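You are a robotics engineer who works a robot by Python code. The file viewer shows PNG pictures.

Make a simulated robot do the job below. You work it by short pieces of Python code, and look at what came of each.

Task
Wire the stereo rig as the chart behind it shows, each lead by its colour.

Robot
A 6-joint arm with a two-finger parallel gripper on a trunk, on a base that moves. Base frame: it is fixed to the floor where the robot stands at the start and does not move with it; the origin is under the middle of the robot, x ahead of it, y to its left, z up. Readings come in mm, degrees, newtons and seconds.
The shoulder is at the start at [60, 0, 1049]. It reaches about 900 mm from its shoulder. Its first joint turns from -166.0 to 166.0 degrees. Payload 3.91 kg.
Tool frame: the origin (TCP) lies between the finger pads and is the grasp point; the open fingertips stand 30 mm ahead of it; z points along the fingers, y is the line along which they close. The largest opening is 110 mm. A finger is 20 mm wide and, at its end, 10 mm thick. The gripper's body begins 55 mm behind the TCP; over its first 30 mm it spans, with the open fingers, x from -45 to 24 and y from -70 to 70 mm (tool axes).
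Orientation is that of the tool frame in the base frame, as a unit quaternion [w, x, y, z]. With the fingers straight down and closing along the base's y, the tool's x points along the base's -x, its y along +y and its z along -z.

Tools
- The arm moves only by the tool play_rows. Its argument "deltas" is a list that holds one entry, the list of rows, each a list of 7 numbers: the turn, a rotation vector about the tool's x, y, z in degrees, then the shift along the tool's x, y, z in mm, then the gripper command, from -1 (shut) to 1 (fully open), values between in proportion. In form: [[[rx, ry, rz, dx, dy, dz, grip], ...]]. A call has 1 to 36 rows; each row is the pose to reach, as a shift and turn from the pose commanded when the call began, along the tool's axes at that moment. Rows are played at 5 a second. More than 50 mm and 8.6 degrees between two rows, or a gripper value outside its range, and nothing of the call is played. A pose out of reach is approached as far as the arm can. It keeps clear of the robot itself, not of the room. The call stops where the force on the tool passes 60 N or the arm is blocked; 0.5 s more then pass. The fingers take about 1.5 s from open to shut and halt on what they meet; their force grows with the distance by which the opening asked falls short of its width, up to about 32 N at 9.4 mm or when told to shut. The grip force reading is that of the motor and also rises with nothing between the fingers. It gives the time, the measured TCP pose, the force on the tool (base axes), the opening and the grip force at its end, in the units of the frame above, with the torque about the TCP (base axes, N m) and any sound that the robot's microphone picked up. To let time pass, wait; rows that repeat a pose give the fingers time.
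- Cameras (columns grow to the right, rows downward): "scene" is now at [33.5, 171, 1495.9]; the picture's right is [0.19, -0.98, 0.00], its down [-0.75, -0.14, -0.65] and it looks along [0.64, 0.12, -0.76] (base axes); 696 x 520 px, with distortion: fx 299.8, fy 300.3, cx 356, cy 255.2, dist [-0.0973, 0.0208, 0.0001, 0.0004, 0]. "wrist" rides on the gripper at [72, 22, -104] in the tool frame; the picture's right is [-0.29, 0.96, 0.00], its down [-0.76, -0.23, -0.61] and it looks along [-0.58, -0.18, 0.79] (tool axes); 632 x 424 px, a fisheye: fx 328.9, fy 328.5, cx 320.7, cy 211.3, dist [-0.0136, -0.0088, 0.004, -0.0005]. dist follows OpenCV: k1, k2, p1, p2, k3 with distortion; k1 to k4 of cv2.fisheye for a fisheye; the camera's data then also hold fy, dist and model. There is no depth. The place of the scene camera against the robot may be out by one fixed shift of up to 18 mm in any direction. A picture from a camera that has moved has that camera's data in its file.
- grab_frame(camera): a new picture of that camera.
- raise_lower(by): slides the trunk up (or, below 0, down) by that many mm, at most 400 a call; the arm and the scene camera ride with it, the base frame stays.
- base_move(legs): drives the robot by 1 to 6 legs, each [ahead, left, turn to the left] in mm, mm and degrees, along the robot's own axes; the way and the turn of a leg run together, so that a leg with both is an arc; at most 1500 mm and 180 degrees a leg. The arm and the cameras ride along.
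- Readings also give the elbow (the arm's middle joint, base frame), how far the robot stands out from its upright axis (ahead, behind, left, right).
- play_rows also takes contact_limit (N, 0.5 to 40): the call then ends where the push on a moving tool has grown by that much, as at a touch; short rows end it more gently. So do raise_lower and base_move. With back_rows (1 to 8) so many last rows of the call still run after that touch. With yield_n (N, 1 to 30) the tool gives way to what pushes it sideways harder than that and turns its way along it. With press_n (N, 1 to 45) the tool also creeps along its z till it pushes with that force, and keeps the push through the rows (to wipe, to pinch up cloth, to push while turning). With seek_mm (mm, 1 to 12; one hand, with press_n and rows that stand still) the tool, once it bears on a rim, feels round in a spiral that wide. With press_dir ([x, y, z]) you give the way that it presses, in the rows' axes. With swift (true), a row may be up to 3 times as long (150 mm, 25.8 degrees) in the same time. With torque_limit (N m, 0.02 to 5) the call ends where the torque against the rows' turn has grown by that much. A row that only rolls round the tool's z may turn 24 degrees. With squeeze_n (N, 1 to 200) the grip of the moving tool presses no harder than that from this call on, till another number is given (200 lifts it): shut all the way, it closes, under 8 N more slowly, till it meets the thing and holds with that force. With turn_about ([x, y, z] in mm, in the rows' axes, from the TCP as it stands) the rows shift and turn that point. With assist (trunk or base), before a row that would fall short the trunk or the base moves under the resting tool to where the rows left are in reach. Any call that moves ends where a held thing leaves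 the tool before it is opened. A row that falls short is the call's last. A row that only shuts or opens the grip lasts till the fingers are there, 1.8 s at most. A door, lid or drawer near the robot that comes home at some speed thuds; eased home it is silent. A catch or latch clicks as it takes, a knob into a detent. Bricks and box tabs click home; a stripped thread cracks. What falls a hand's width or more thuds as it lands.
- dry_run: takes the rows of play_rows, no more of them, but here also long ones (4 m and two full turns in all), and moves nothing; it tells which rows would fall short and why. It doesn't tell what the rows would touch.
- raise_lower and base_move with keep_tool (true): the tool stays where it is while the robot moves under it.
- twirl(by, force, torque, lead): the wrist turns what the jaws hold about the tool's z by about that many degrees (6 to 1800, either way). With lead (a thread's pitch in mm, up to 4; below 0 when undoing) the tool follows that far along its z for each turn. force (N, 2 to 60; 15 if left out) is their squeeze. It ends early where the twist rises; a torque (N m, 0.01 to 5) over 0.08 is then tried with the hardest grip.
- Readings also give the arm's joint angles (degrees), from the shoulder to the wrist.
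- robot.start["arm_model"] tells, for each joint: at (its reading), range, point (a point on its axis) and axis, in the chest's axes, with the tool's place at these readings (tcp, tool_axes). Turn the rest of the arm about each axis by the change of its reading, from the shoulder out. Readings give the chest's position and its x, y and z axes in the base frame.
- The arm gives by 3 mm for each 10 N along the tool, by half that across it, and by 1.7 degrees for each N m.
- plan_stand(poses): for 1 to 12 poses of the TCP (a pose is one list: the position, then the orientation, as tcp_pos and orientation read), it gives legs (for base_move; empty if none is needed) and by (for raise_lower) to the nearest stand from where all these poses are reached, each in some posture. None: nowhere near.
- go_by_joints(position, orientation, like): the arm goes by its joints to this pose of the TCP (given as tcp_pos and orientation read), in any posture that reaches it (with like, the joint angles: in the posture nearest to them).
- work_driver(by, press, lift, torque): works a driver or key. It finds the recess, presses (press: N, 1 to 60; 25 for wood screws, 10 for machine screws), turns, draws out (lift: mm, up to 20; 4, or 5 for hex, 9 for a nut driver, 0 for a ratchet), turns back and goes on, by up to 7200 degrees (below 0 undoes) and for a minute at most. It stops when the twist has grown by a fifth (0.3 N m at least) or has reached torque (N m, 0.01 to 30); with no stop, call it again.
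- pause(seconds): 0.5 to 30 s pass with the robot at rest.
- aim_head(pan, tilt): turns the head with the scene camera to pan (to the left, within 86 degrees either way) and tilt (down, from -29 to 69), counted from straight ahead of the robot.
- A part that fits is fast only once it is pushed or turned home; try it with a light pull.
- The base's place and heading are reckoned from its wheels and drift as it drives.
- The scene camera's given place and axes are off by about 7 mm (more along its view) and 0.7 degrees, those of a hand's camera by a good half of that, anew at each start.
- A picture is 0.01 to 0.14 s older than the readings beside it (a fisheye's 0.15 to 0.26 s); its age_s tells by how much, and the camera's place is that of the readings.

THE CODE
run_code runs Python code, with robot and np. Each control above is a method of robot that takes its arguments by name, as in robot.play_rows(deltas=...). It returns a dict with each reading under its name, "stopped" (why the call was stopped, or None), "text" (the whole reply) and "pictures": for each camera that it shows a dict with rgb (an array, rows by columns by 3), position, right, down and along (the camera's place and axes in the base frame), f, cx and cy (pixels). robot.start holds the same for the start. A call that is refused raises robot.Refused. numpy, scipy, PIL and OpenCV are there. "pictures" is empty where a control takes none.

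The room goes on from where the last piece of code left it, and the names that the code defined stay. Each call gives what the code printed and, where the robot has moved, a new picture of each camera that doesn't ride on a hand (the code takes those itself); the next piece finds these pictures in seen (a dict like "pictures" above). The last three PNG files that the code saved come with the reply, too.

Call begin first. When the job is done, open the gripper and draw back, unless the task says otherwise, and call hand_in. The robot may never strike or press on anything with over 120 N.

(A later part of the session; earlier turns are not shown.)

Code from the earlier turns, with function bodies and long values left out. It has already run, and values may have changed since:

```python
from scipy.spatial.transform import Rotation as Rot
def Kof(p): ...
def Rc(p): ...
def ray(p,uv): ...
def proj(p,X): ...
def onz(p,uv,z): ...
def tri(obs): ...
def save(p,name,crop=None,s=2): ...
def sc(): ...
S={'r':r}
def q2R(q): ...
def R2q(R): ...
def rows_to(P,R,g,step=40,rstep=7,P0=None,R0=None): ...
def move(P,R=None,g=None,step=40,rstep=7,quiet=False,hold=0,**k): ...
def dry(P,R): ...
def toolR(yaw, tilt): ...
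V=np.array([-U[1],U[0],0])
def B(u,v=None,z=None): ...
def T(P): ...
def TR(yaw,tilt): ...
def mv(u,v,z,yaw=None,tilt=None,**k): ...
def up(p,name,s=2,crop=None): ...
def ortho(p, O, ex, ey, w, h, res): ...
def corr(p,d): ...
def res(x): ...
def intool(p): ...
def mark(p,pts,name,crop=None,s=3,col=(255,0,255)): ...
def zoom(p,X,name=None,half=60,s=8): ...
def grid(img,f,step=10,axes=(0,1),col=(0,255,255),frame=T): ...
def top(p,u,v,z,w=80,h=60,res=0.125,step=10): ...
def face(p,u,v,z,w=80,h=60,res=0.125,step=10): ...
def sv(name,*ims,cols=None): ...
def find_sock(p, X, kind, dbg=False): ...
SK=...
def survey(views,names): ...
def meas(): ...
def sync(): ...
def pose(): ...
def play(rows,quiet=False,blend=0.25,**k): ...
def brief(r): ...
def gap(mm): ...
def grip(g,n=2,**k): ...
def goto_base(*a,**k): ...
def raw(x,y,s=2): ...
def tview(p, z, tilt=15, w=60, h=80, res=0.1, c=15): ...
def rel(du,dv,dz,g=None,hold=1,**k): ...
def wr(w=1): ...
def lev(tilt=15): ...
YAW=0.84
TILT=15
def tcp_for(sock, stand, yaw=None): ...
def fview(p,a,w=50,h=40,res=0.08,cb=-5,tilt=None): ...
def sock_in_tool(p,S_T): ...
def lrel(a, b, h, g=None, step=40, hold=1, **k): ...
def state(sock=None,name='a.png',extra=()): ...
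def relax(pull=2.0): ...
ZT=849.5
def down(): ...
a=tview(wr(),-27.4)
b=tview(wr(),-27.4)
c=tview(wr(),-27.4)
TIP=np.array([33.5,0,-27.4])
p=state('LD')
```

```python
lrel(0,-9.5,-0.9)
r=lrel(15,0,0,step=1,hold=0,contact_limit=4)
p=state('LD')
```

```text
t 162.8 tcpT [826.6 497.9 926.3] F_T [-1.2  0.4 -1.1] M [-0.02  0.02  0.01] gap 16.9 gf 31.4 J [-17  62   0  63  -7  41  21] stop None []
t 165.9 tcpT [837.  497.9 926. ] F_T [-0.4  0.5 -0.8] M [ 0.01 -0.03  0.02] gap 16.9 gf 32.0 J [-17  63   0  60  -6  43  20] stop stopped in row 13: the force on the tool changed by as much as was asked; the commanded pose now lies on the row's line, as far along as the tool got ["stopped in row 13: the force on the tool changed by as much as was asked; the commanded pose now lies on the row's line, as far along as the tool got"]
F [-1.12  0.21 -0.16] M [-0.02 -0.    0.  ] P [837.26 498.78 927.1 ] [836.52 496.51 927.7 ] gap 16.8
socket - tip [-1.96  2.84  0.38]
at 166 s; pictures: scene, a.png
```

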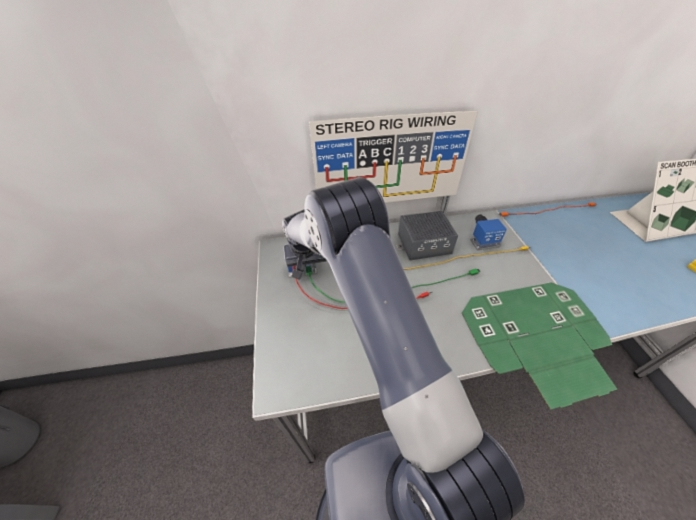

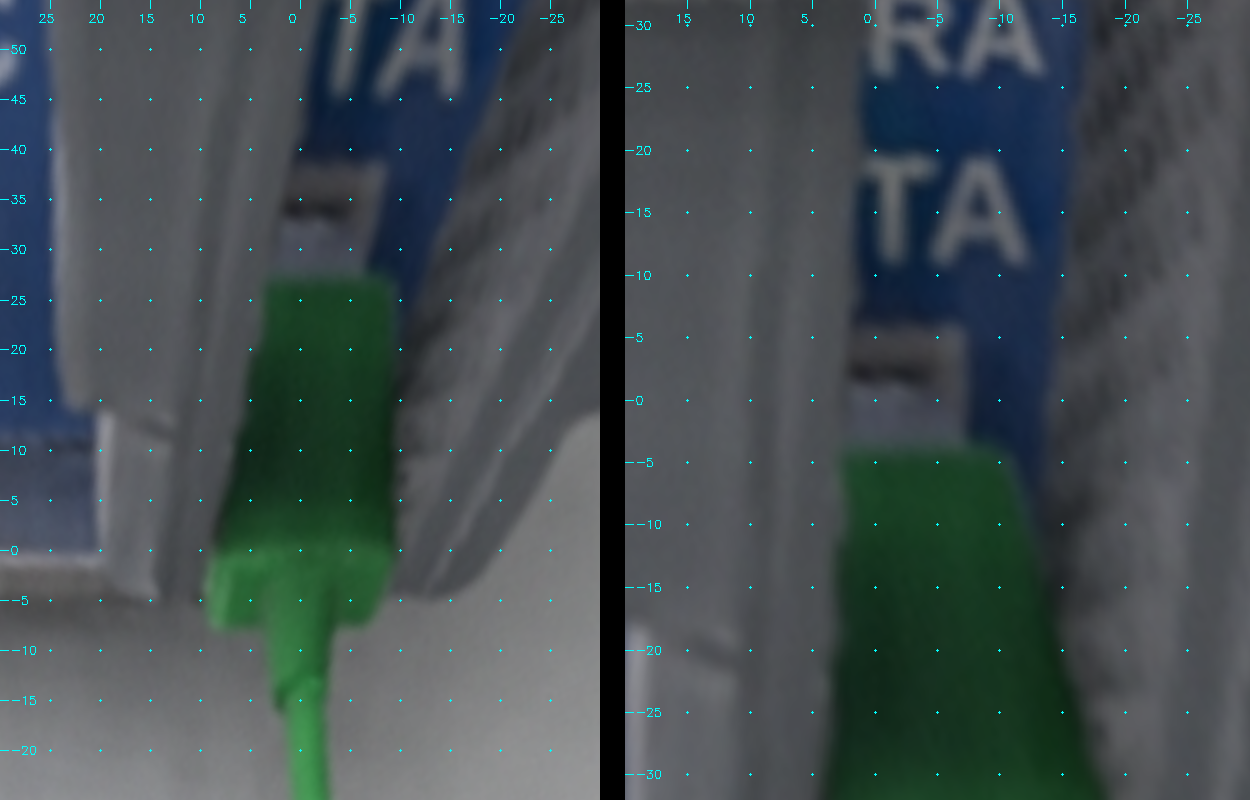

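```python
TIP[0]=32
lrel(-2.5,0,0,step=1)
lrel(0,2.6,0,step=0.7)
p=state('LD')
```

```text
t 167.4 tcpT [835.7 498.1 925.9] F_T [0.3 0.6 0. ] M [ 0.   -0.01  0.01] gap 16.8 gf 32.5 J [-17  63   0  61  -7  42  21] stop None []
t 168.5 tcpT [834.8 500.6 927.4] F_T [0.6 0.1 0.3] M [-0.02  0.04 -0.01] gap 16.8 gf 31.8 J [-17  63   0  61  -7  42  21] stop None []
F [-0.01 -0.09 -0.01] M [-0.   -0.01 -0.01] P [835.13 502.05 927.13] [834.89 500.65 927.3 ] gap 16.8
socket - tip [ 1.59 -0.44  0.27]
at 169 s; pictures: scene, a.png
```

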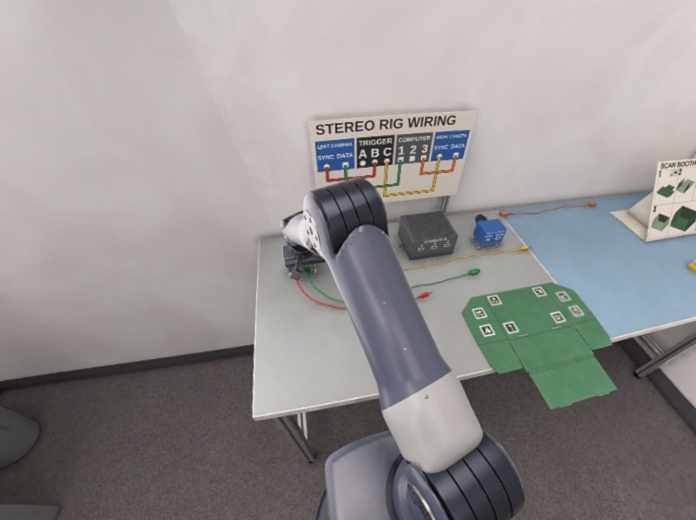

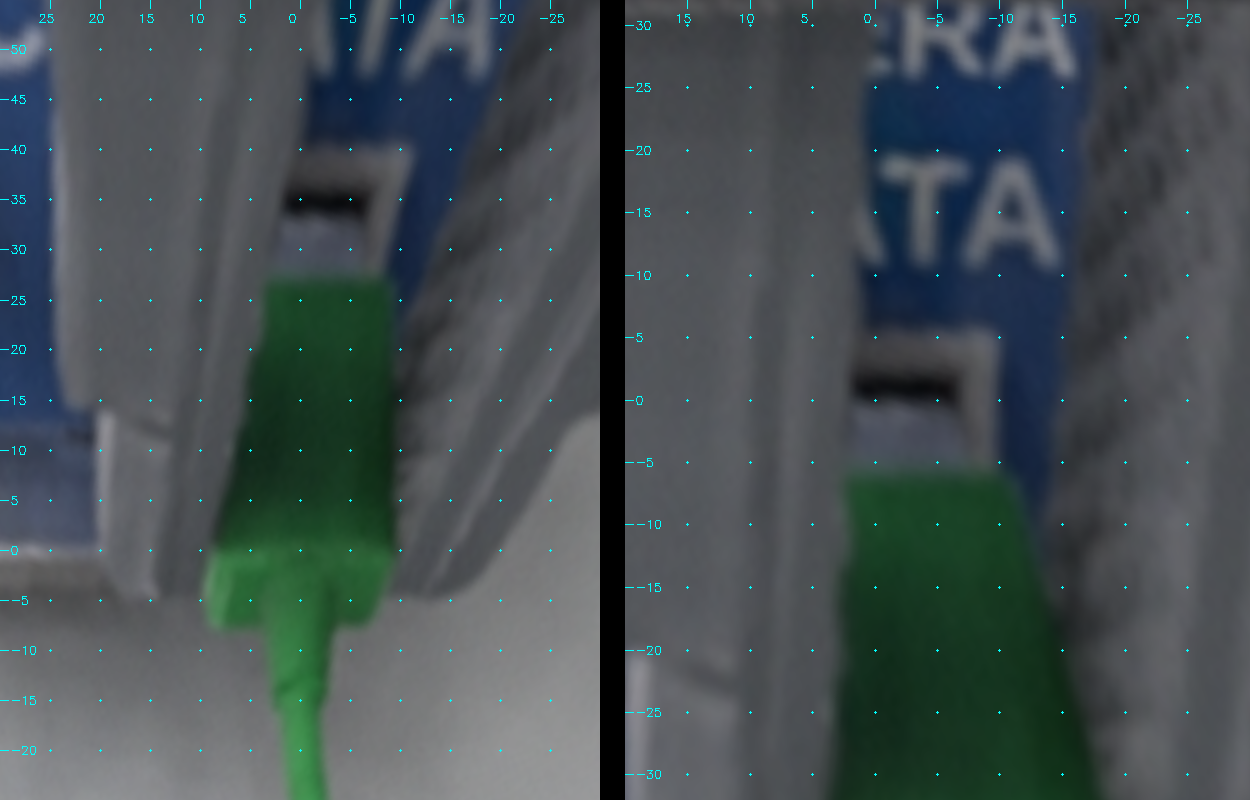

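```python
lrel(0,0,-0.3,quiet=True)
r=lrel(9,0,0,step=0.8,hold=0,contact_limit=4)
p=state('LD')
```

```text
t 171.7 tcpT [839.8 500.3 927.7] F_T [-0.3 -0.1 -0.5] M [-0.02  0.01 -0.01] gap 16.8 gf 31.6 J [-17  63   0  60  -7  42  21] stop stopped in row 8: the force on the tool changed by as much as was asked; the commanded pose now lies on the row's line, as far along as the tool got ["stopped in row 8: the force on the tool changed by as much as was asked; the commanded pose now lies on the row's line, as far along as the tool got"]
F [0.22 0.34 0.01] M [0.02 0.   0.  ] P [839.   502.87 927.04] [839.78 500.29 927.7 ] gap 16.8
socket - tip [-2.31 -1.23  0.35]
at 172 s; pictures: scene, a.png
```

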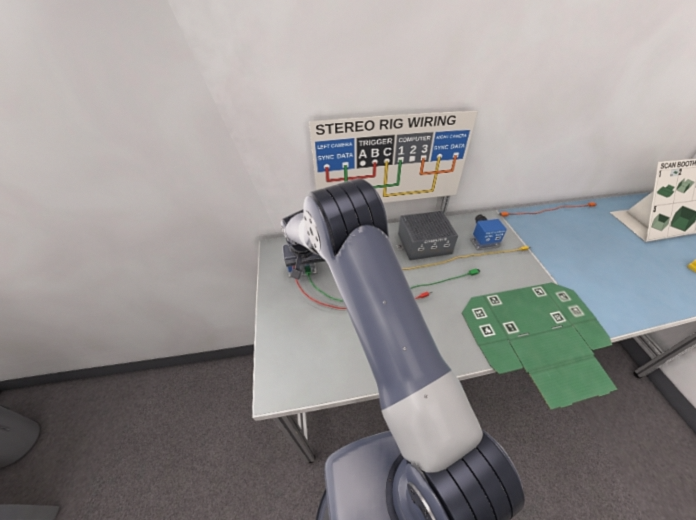

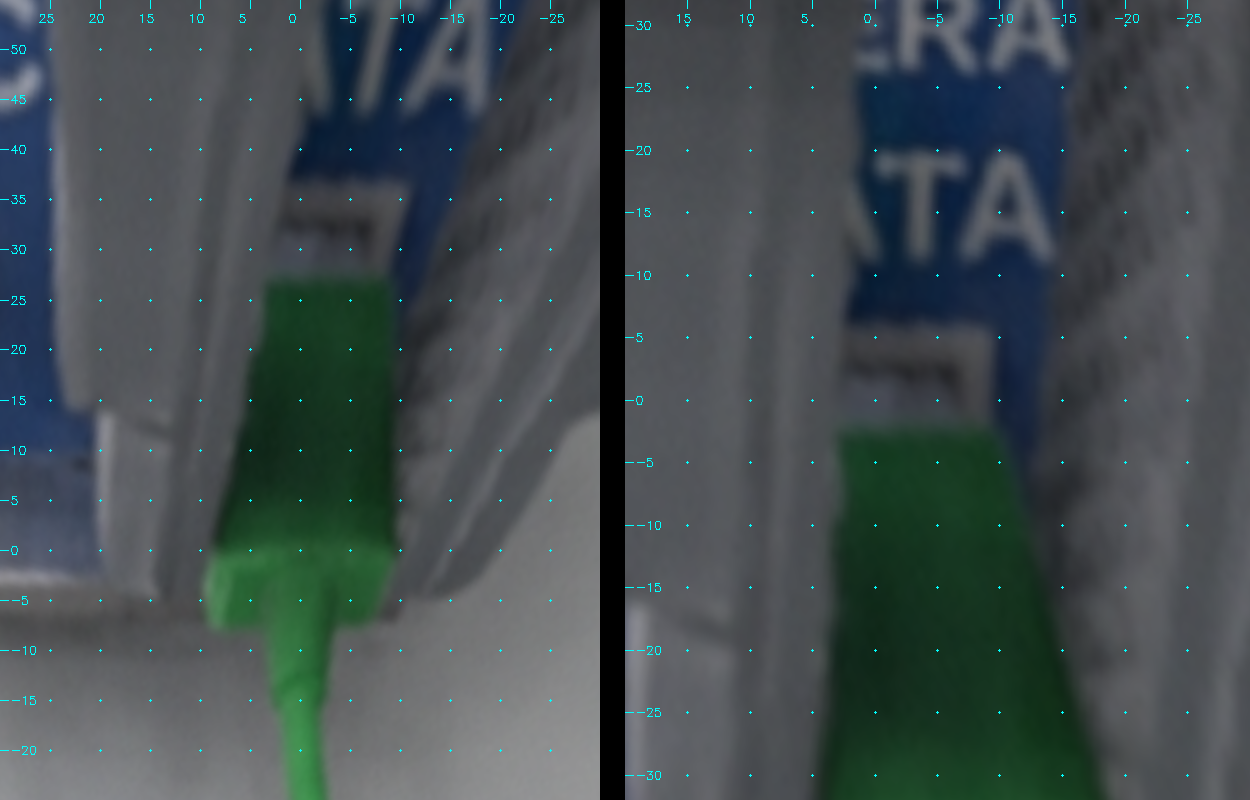

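```python
def FL():
    r=S['r']; F=np.array(r.get('mean force',r['ft_force'])); return lev(TILT).T@S['cR'].T@F
def push(fmax=17,n=16,step=1.5):
    snapped=False
    for i in range(n):
        F=FL()
        r=lrel(step,float(np.clip(F[1]*0.1,-.4,.4)),float(np.clip(F[2]*0.1,-.4,.4)),step=1,hold=2,quiet=True)
        h=[l for l in r['text'].split('\n') if l.startswith('heard')]
        snapped|=bool(h)
        print(np.round(T(r['tcp_pos']),1),np.round(FL(),1),T(r['moment']),r['finger_gap'],h)
        if FL()[0]<-fmax or r['stopped']: break
    return snapped
push()
p=state('LD')
```

```text
[839.8 500.4 927.8] [-2.7 -1.3  0.9] [-0.02  0.04 -0.03] 16.8 []
[840.2 500.4 928. ] [-5.4 -0.5 -0.3] [-0.03  0.15 -0.01] 16.8 []
[839.4 500.4 926.3] [-6.3 -0.3 -0.7] [-0.    0.14 -0.02] 16.8 []
[840.  500.6 926.3] [-7.3 -2.  -0.4] [-0.1   0.23 -0.02] 16.8 []
[841.2 501.9 926.2] [-9.5 -1.   1. ] [-0.03  0.19 -0.02] 16.8 []
[843.7 500.5 928.1] [-10.1  -0.4   1.5] [-0.    0.21  0.  ] 16.8 []
[844.9 500.4 926.4] [-8.8 -0.3  1.5] [-0.01  0.21  0.03] 16.8 ['heard: snap']
[845.7 500.9 927.8] [-9.   0.8  0.4] [0.   0.22 0.02] 16.8 []
[845.8 501.  927.9] [-11.8   0.7   0.8] [-0.03  0.3   0.  ] 16.8 []
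[845.9 501.  928. ] [-16.9   0.8   1.1] [ 0.01  0.33 -0.05] 16.8 []
[846.1 501.1 928.1] [-21.2  -0.8   1.8] [ 0.    0.46 -0.07] 16.8 []
F [-21.77  -0.51   1.41] M [-0.02  0.47 -0.08] P [846.72 501.33 927.33] [846.11 501.15 928.1 ] gap 16.8
socket - tip [-9.24  0.51  0.73]
at 183 s; pictures: scene, a.png
```

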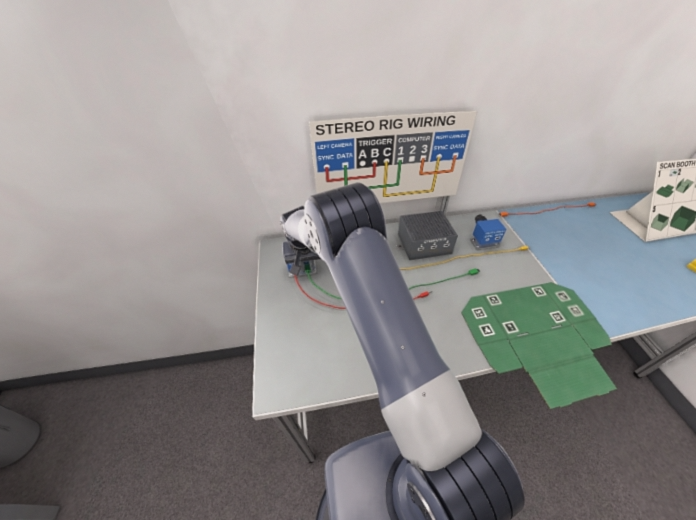

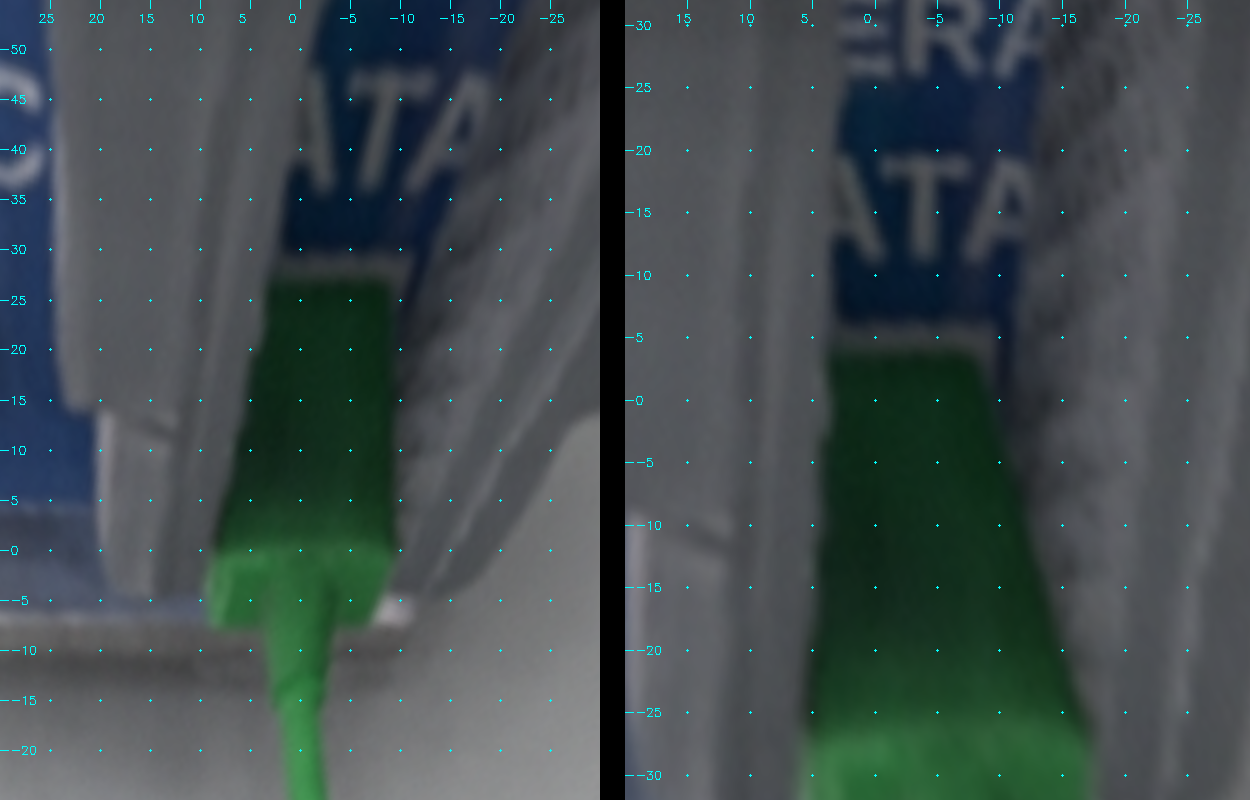

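```python
def relax(pull=1.5):
    for i in range(12):
        F=FL()
        if F[0]>pull: break
        d=-min(2.5,max(0.7,(pull-F[0])*0.15))
        r=lrel(d,float(np.clip(F[1]*0.1,-.4,.4)),float(np.clip(F[2]*0.1,-.4,.4)),hold=2,quiet=True)
        print(np.round(T(r['tcp_pos']),1),np.round(FL(),1),[l for l in r['text'].split('\n') if l.startswith('heard')])
def release(g):
    relax(); grip(gap(g),2); lrel(-6,0,45,step=10); sync(); return wr()
p=release(28); up(p,'a.png')
mv(820,400,1000,20,15,quiet=True)
mv(830,320,960,90,10,hold=1)
p=wr(); up(p,'b.png'); sv('c.png',top(p,855,330,ZT+5.5,100,70),top(p,855,330,ZT,100,70))
```

```text
[846.  501.2 928. ] [-17.3  -1.    1. ] []
[845.9 500.9 927.9] [-12.5   0.    0.2] []
[845.8 500.9 927.8] [-7.7 -0.3 -1.8] []
[845.6 500.8 927.6] [-3.5  0.5 -1.2] []
[845.5 500.9 927.6] [-2.   0.5 -2.6] []
[845.5 500.9 927.6] [-2.7  0.2 -2. ] []
[845.4 500.8 927.5] [-0.5 -0.  -0.8] []
[845.4 500.7 927.4] [ 3.8  1.8 -3. ] []
t 189.3 tcpT [845.1 500.8 927.5] F_T [ 0.6  0.  -0.3] M [ 0.01 -0.02  0.02] gap 27.8 gf 0.1 J [-17  64   0  58  -6  43  20] stop None []
t 190.8 tcpT [838.7 501.  972. ] F_T [-0.2 -0.7  0.2] M [ 0.01 -0.    0.01] gap 27.8 gf 0.0 J [-17  59   0  60  -6  47  20] stop None []
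t 195.2 tcpT [829.1 318.6 960.2] F_T [-0.5  0.2 -0.5] M [0.   0.01 0.02] gap 27.8 gf 0.0 J [  4  62   0  54  11  65 -99] stop None []
at 196 s; pictures: scene, a.png, b.png, c.png
```

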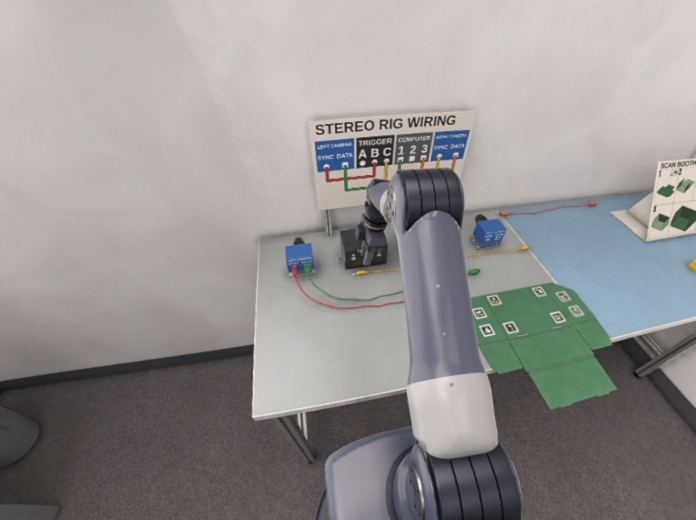

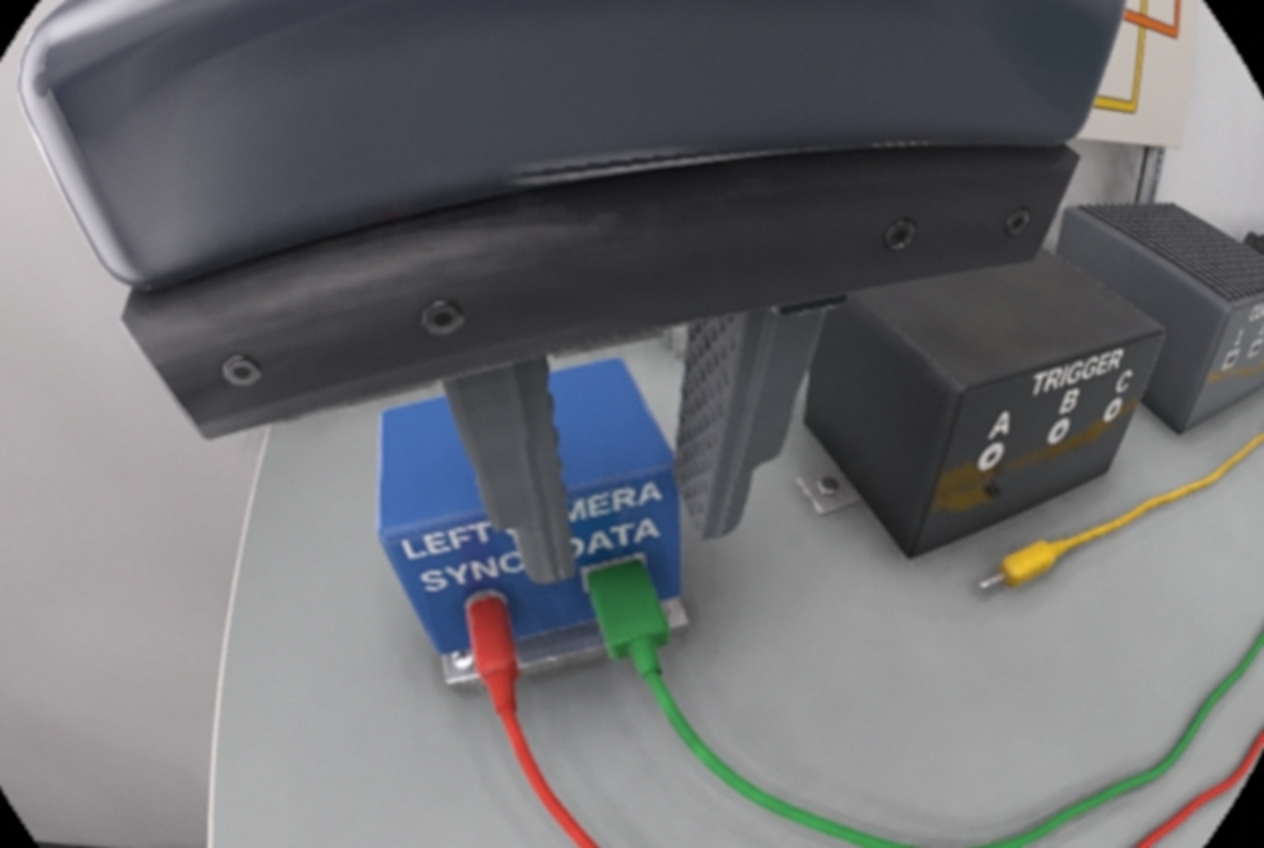

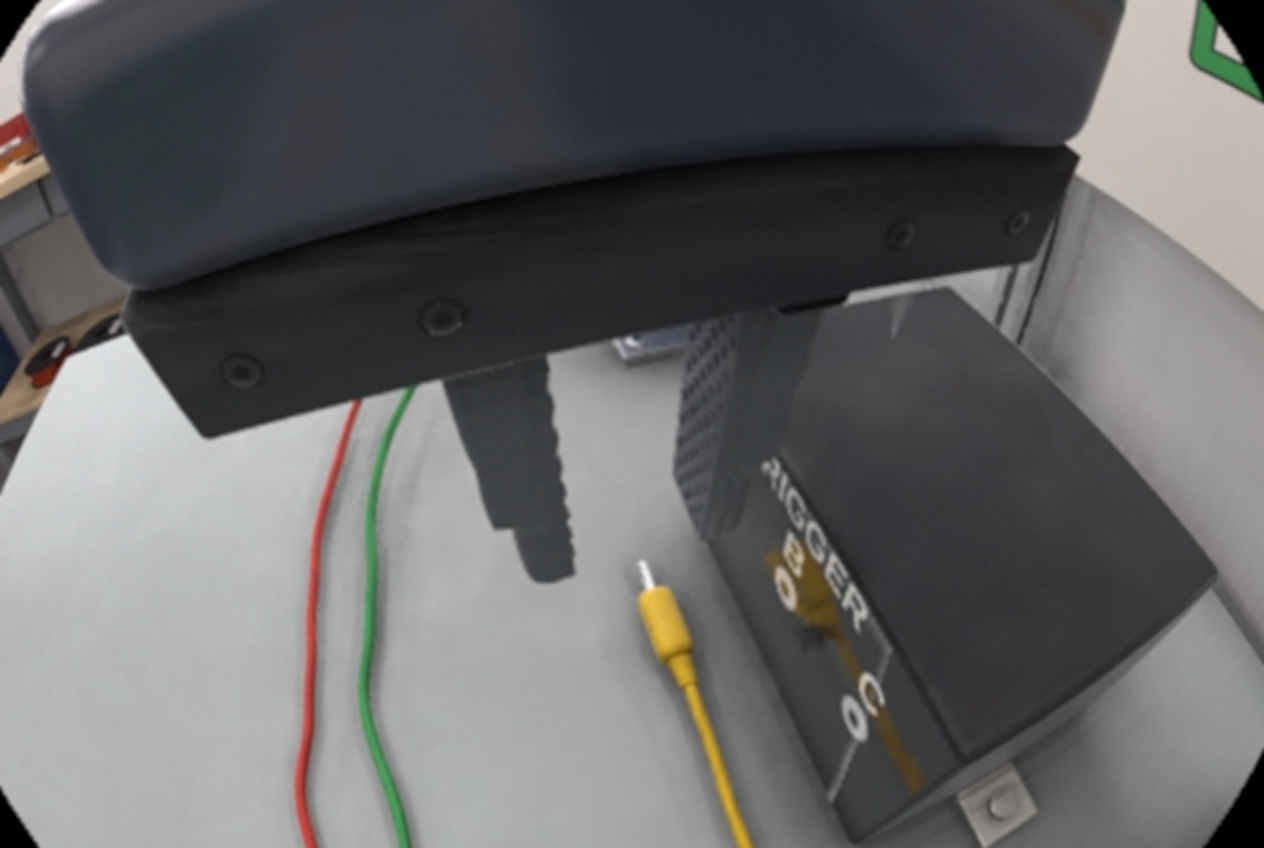

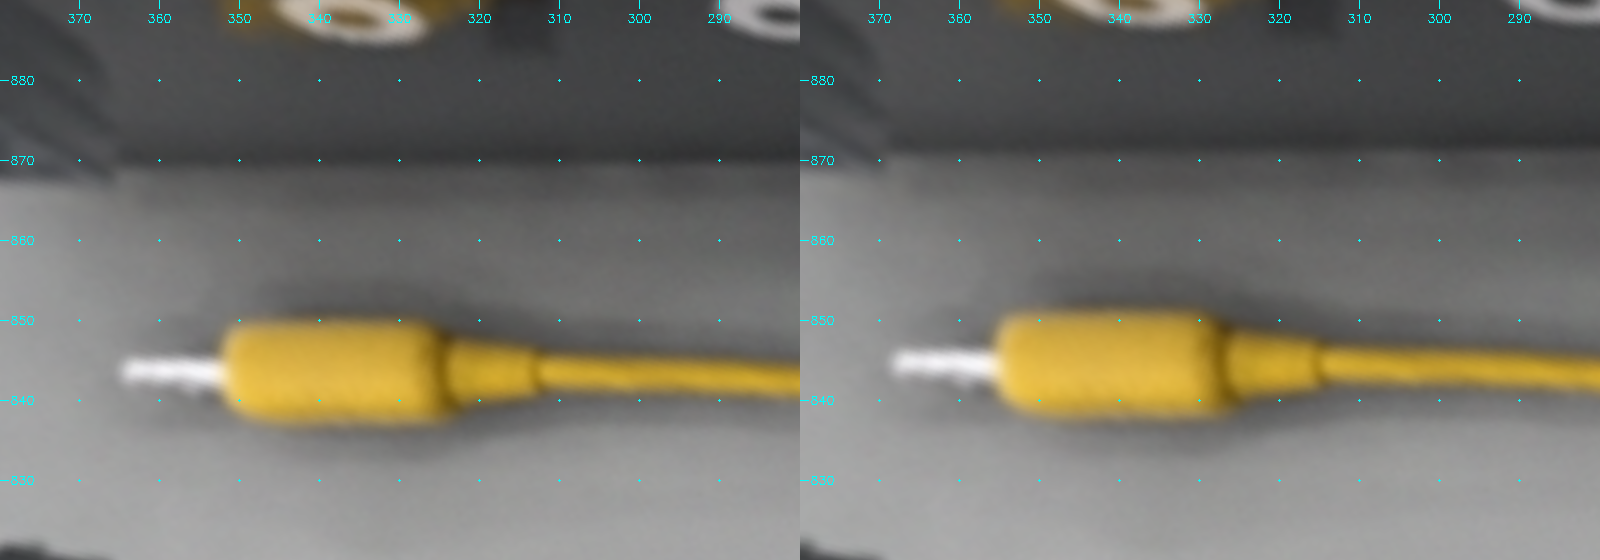

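```python
Rlean=Rot.from_rotvec(-V*10,degrees=True).as_matrix()@TR(90,0)
print(T(Rlean[:,2]))
move(B(832,337,950),Rlean,g=gap(19),hold=1)
move(B(838.3,337,905),Rlean,step=5,contact_limit=4)
p=wr(); up(p,'a.png'); print(T(p['P']))
sv('b.png',top(p,845,335,ZT+5.5,100,70))
```

```text
[ 0.17  0.   -0.98]
t 196.6 tcpT [831.1 334.4 950.5] F_T [ 0.3 -0.1  0.2] M [0.03 0.01 0.06] gap 18.8 gf 0.1 J [ -1  59   0  64   0  47 -90] stop None []
t 198.9 tcpT [837.1 336.  905.7] F_T [-0.8 -0.1  0.5] M [-0.02  0.01 -0.03] gap 18.8 gf 0.1 J [ -1  64   0  62   0  44 -90] stop None []
[837.31 337.01 905.51]
at 199 s; pictures: scene, a.png, b.png
```

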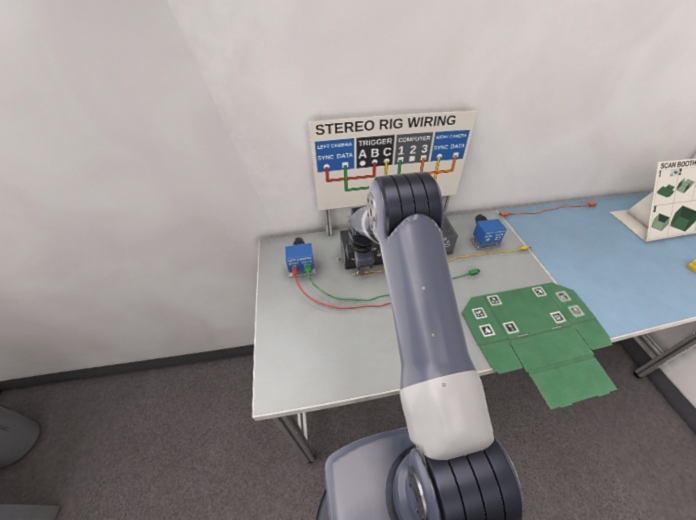

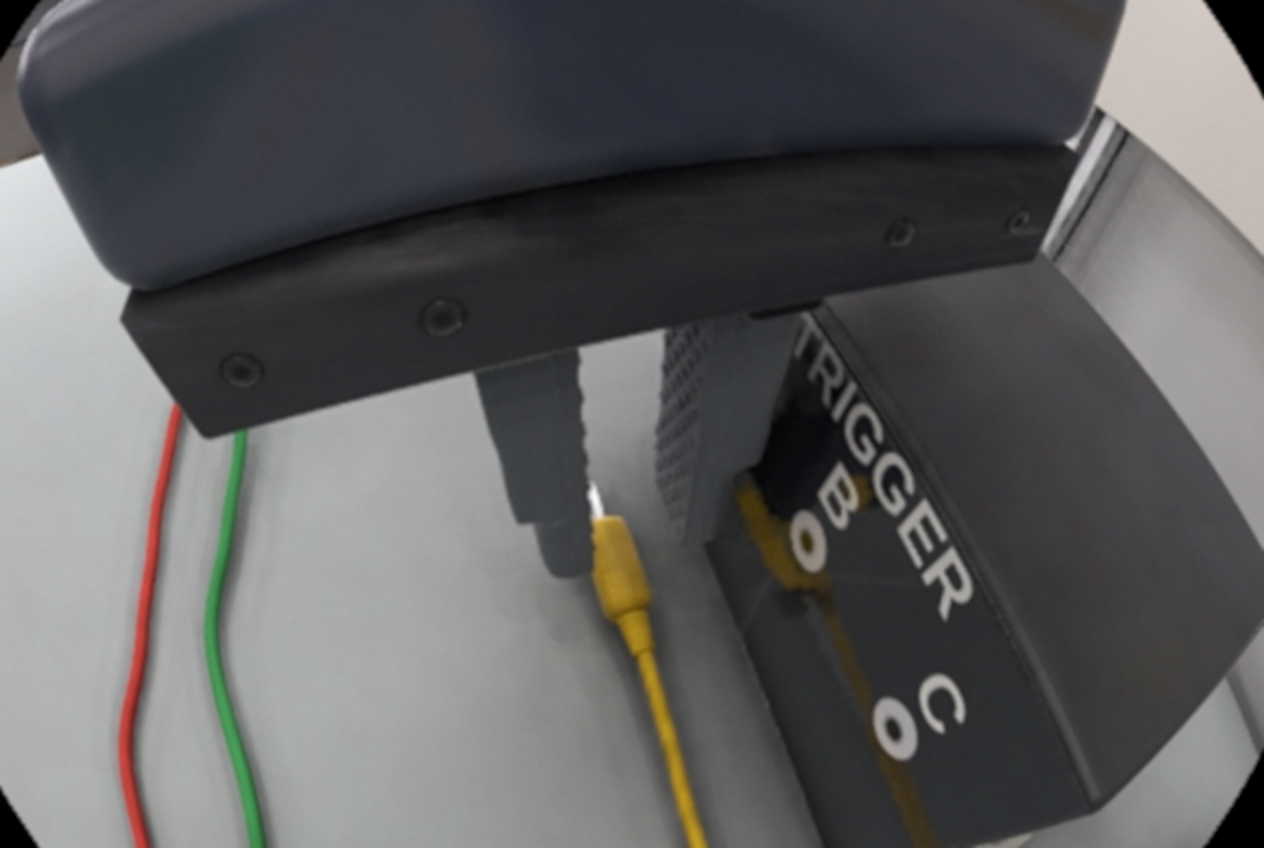

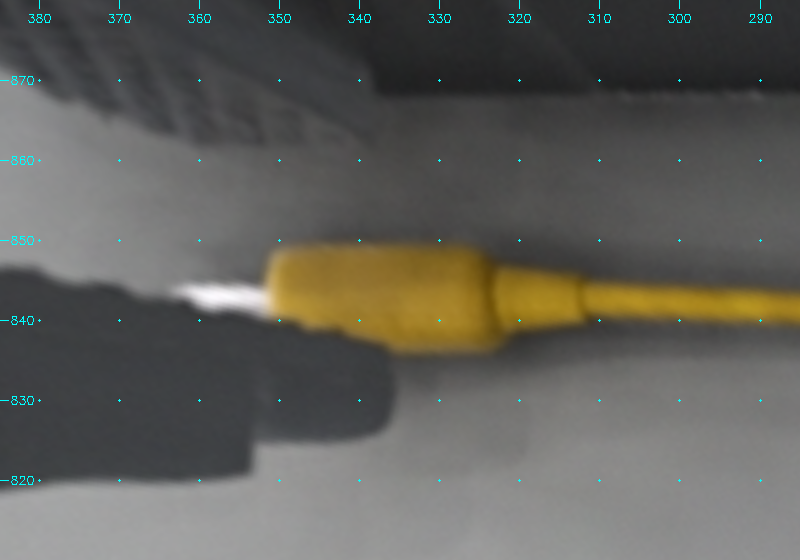

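```python
r=rel(0.3,0,-27,step=1.2,hold=0,contact_limit=2.5)
p=wr(); up(p,'a.png'); print(T(p['P']))
```

```text
t 204.1 tcpT [836.9 336.3 883. ] F_T [-0.5 -0.2 -0.4] M [-0.01 -0.   -0.01] gap 18.8 gf 0.0 J [ -1  67   0  61   0  42 -90] stop stopped in row 21: the force on the tool changed by as much as was asked; the commanded pose now lies on the row's line, as far along as the tool got ["stopped in row 21: the force on the tool changed by as much as was asked; the commanded pose now lies on the row's line, as far along as the tool got"]
[839.77 337.13 883.73]
at 205 s; pictures: scene, a.png
```

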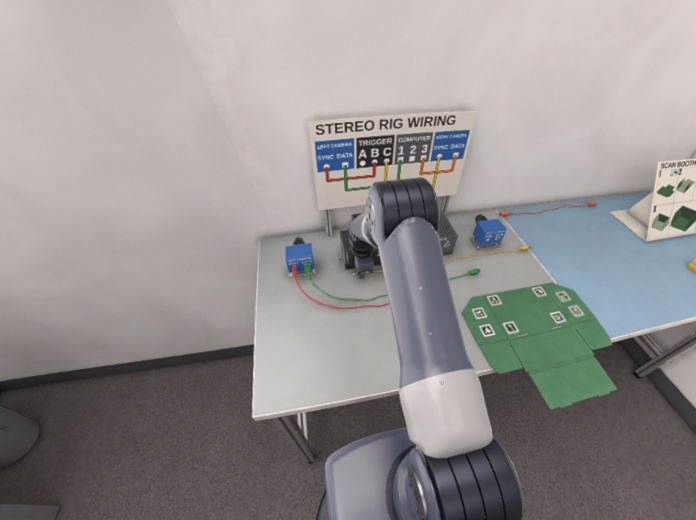

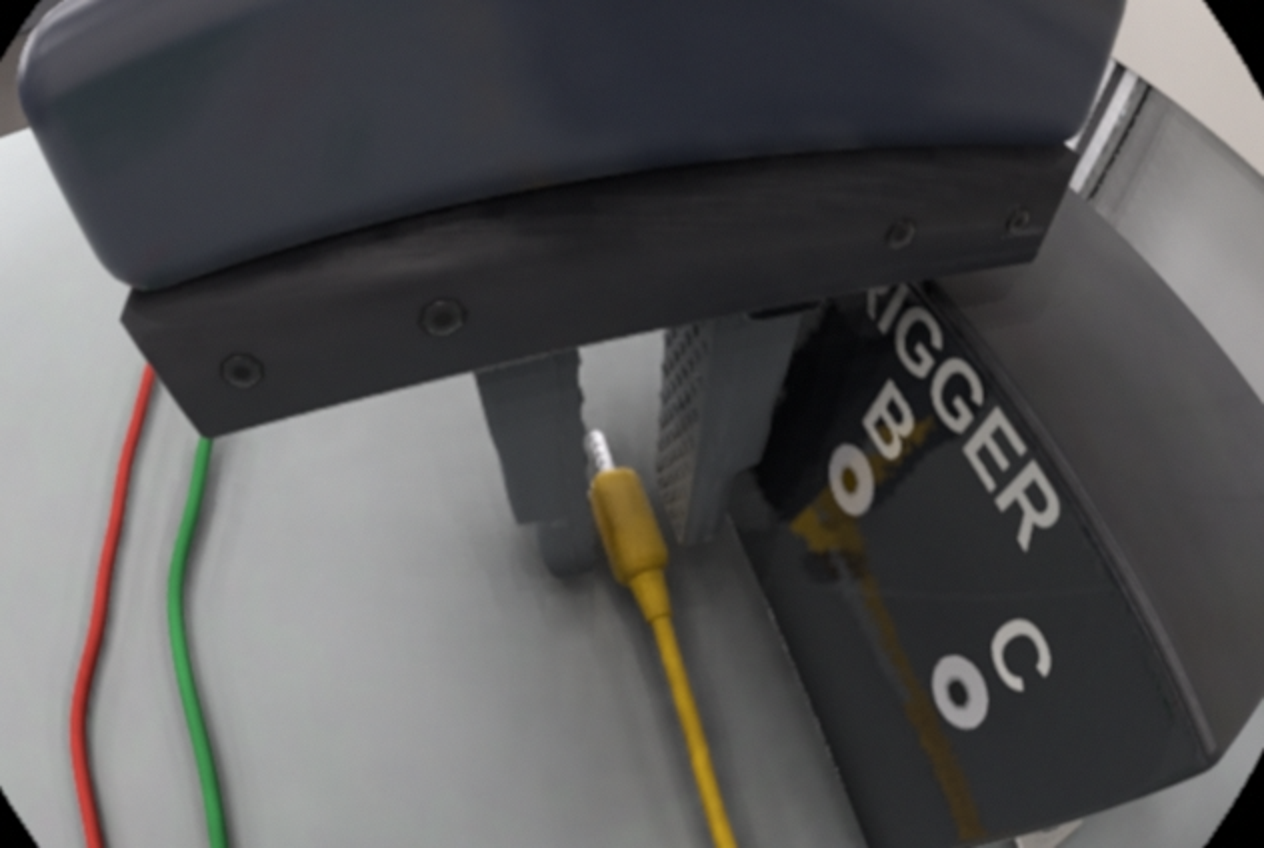

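```python
grip(gap(8),3)
rel(0,0,3,step=2,blend=0)
rel(-53,0,0,step=6,blend=0)
rel(0,0,-2.3,step=1,blend=0)
grip(gap(22),2)
rel(-3,0,25,step=8)
mv(790,330,905,90,15,g=gap(28),hold=1)
p=wr(); up(p,'a.png'); sv('b.png',top(p,790,335,ZT+5.5,100,70))
```

```text
t 205.5 tcpT [836.9 335.6 882.9] F_T [-0.4 -0.2  1.2] M [-0.05  0.06  0.  ] gap 11.5 gf 11.9 J [ -1  66   0  62   0  42 -89] stop None []
t 206.2 tcpT [838.6 336.3 885.3] F_T [0.1 0.3 0.2] M [0.01 0.02 0.  ] gap 11.5 gf 11.9 J [ -1  66   0  62   0  42 -89] stop None []
t 208.3 tcpT [784.7 336.4 885.7] F_T [ 0.5 -1.1  0.5] M [-0.03  0.    0.  ] gap 11.5 gf 12.1 J [ -1  60   0  75   0  34 -89] stop None []
t 209.2 tcpT [785.6 336.7 882.6] F_T [-0.2  0.1  1.3] M [-0.03  0.01  0.01] gap 11.5 gf 12.0 J [ -1  61   0  75   0  34 -89] stop None []
t 210.0 tcpT [785.8 336.4 882.2] F_T [1.2 0.6 1.5] M [ 0.03  0.01 -0.02] gap 21.7 gf 0.1 J [ -1  61   0  75   0  34 -89] stop None []
t 211.4 tcpT [782.2 336.5 908.4] F_T [0.3 0.1 0.6] M [0.   0.03 0.03] gap 22.3 gf 0.2 J [ -1  57   0  76   0  36 -89] stop None []
t 212.7 tcpT [788.7 329.7 905.5] F_T [ 0.1 -0.3 -0.7] M [0.01 0.05 0.01] gap 28.6 gf 0.1 J [   5   63    0   65   19   54 -107] stop None []
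at 213 s; pictures: scene, a.png, b.png
```

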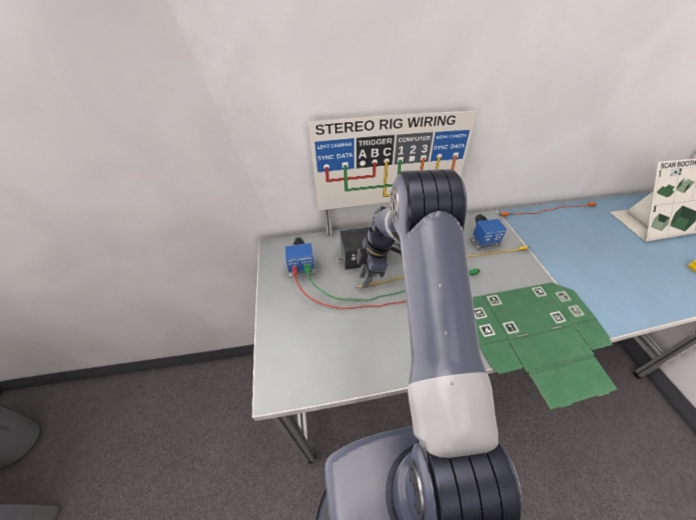

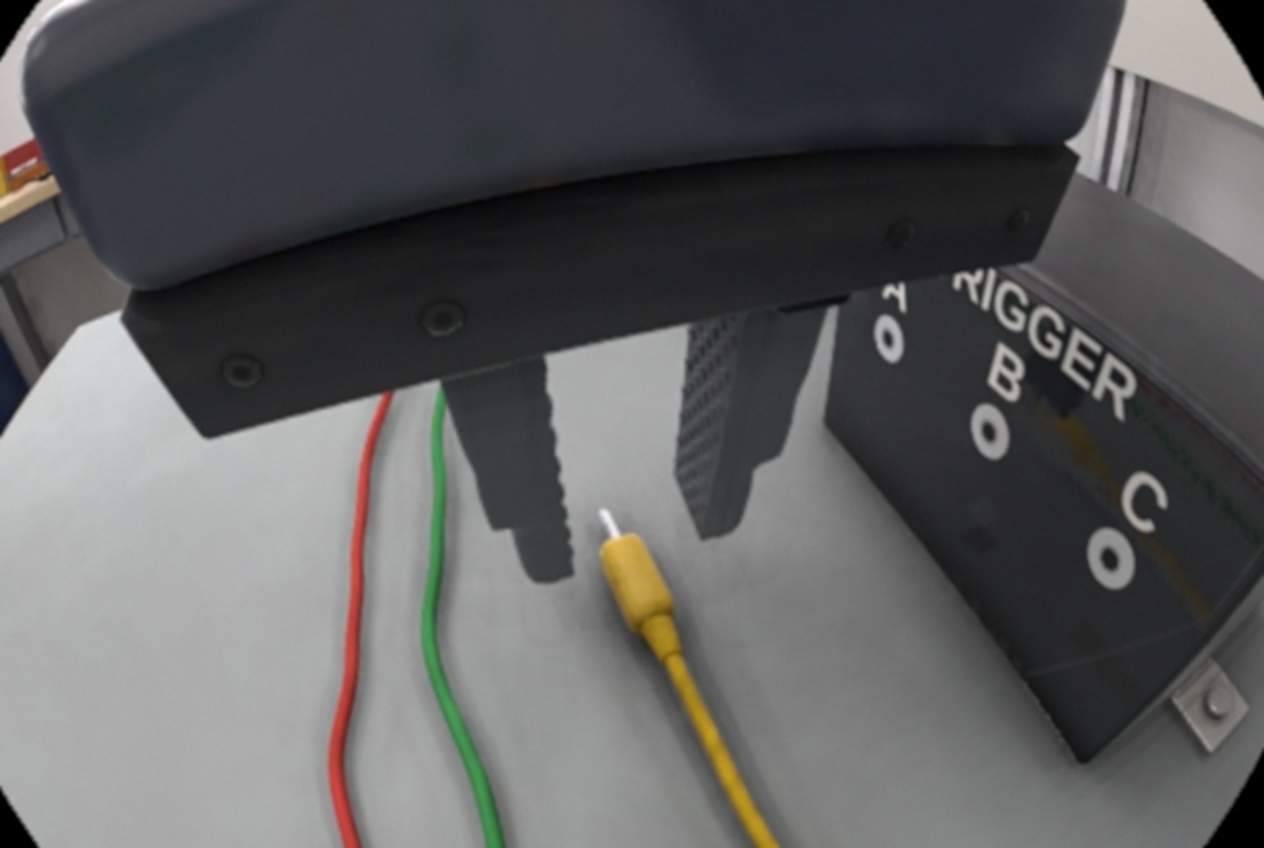

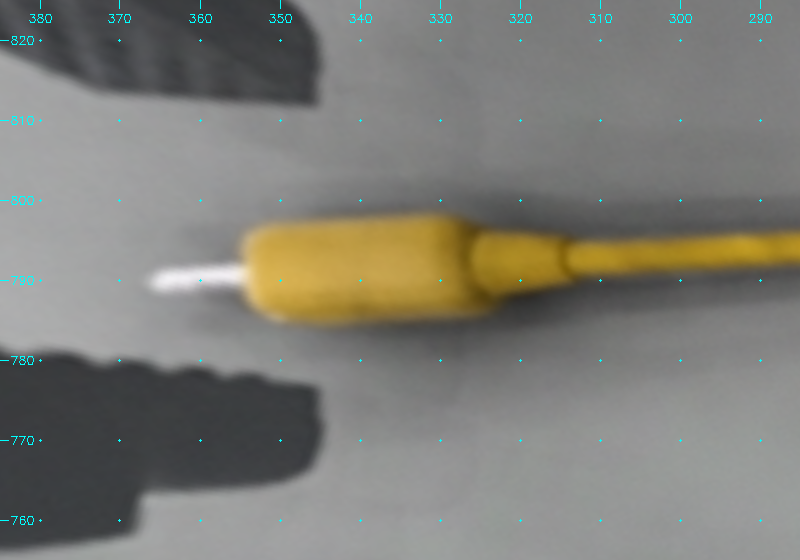

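```python
def over(tip,yaw,L=37.5,z=895,g=None):
    c,s=np.cos(np.radians(yaw)),np.sin(np.radians(yaw))
    return mv(tip[0]-L*c,tip[1]-L*s,z,yaw,15,quiet=True,g=g,step=15,hold=1)
over((790,366.3),93)
p=down(); sv('a.png',tview(p,-26))
```

```text
t 216.6 tcpT [790.3 330.3 882. ] F_T [ 0.7 -0.6  0.3] M [0.01 0.   0.02] gap 28.6 gf 0.0 J [   5   66    0   63   18   54 -110] stop stopped in row 8: the force on the tool changed by as much as was asked; the commanded pose now lies on the row's line, as far along as the tool got ["stopped in row 8: the force on the tool changed by as much as was asked; the commanded pose now lies on the row's line, as far along as the tool got"]
touch [791.69 330.23 881.8 ] [790.33 330.29 882.1 ] [-0.03  0.01  0.08]
at 217 s; pictures: scene, a.png
```

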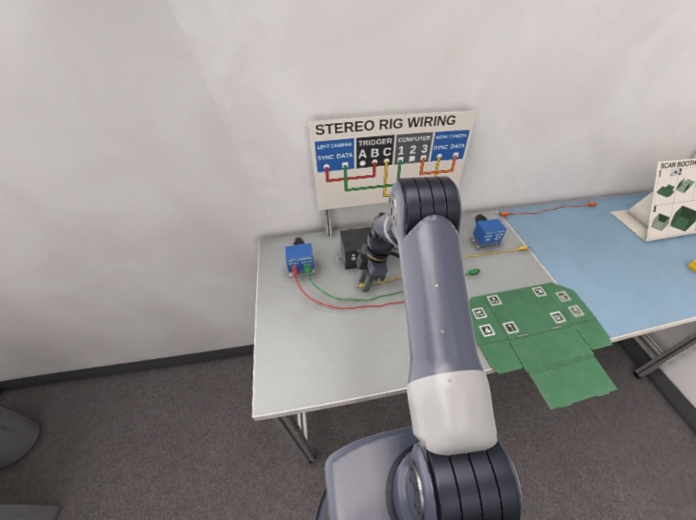

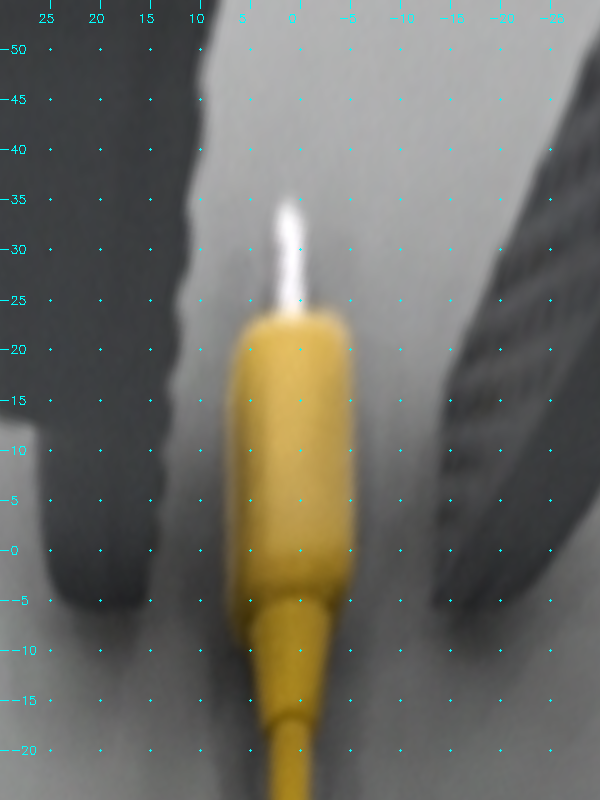

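```python
lrel(-2,1,0.4,step=1,quiet=True)
a=tview(wr(),-26.4)
grip(-1,3)
b=tview(wr(),-26.4)
lrel(0,0,45,step=10)
c=tview(wr(),-26.4)
sv('b.png',a,b,c)
TIP=np.array([36.5,0,-26.4])
SK['C']=np.array([872.2,270.7,899.6]);SK['B']=np.array([871.6,312.8,899.7])
mv(790,290,935,YAW,15,step=15,rstep=5,quiet=True)
mv(*tcp_for(SK['C'],6)+[0,9,0],YAW,15,step=6,hold=1)
p=state('C'); up(p,'c.png')
```

```text
t 219.6 tcpT [789.7 326.2 883. ] F_T [0. 0. 0.] M [-0.    0.01  0.  ] gap 11.2 gf 32.7 J [   6   66    0   63   18   54 -110] stop None []
t 221.6 tcpT [790.5 327.3 928.1] F_T [-0.3  1.2 -0.5] M [-0.06  0.03 -0.01] gap 11.2 gf 31.9 J [   6   61    0   64   18   58 -108] stop None []
t 228.1 tcpT [829.6 276.3 927.1] F_T [-0.5  0.7 -0.2] M [ 0.01  0.02 -0.01] gap 11.2 gf 31.7 J [ 6 59  0 68  3 38 -8] stop None []
F [0.   0.03 0.19] M [-0.04 -0.01  0.03] P [829.37 278.16 928.07] [829.51 276.4  927.2 ] gap 11.2
socket - tip [ 6.33 -7.87 -1.95]
at 229 s; pictures: scene, b.png, a.png, c.png
```

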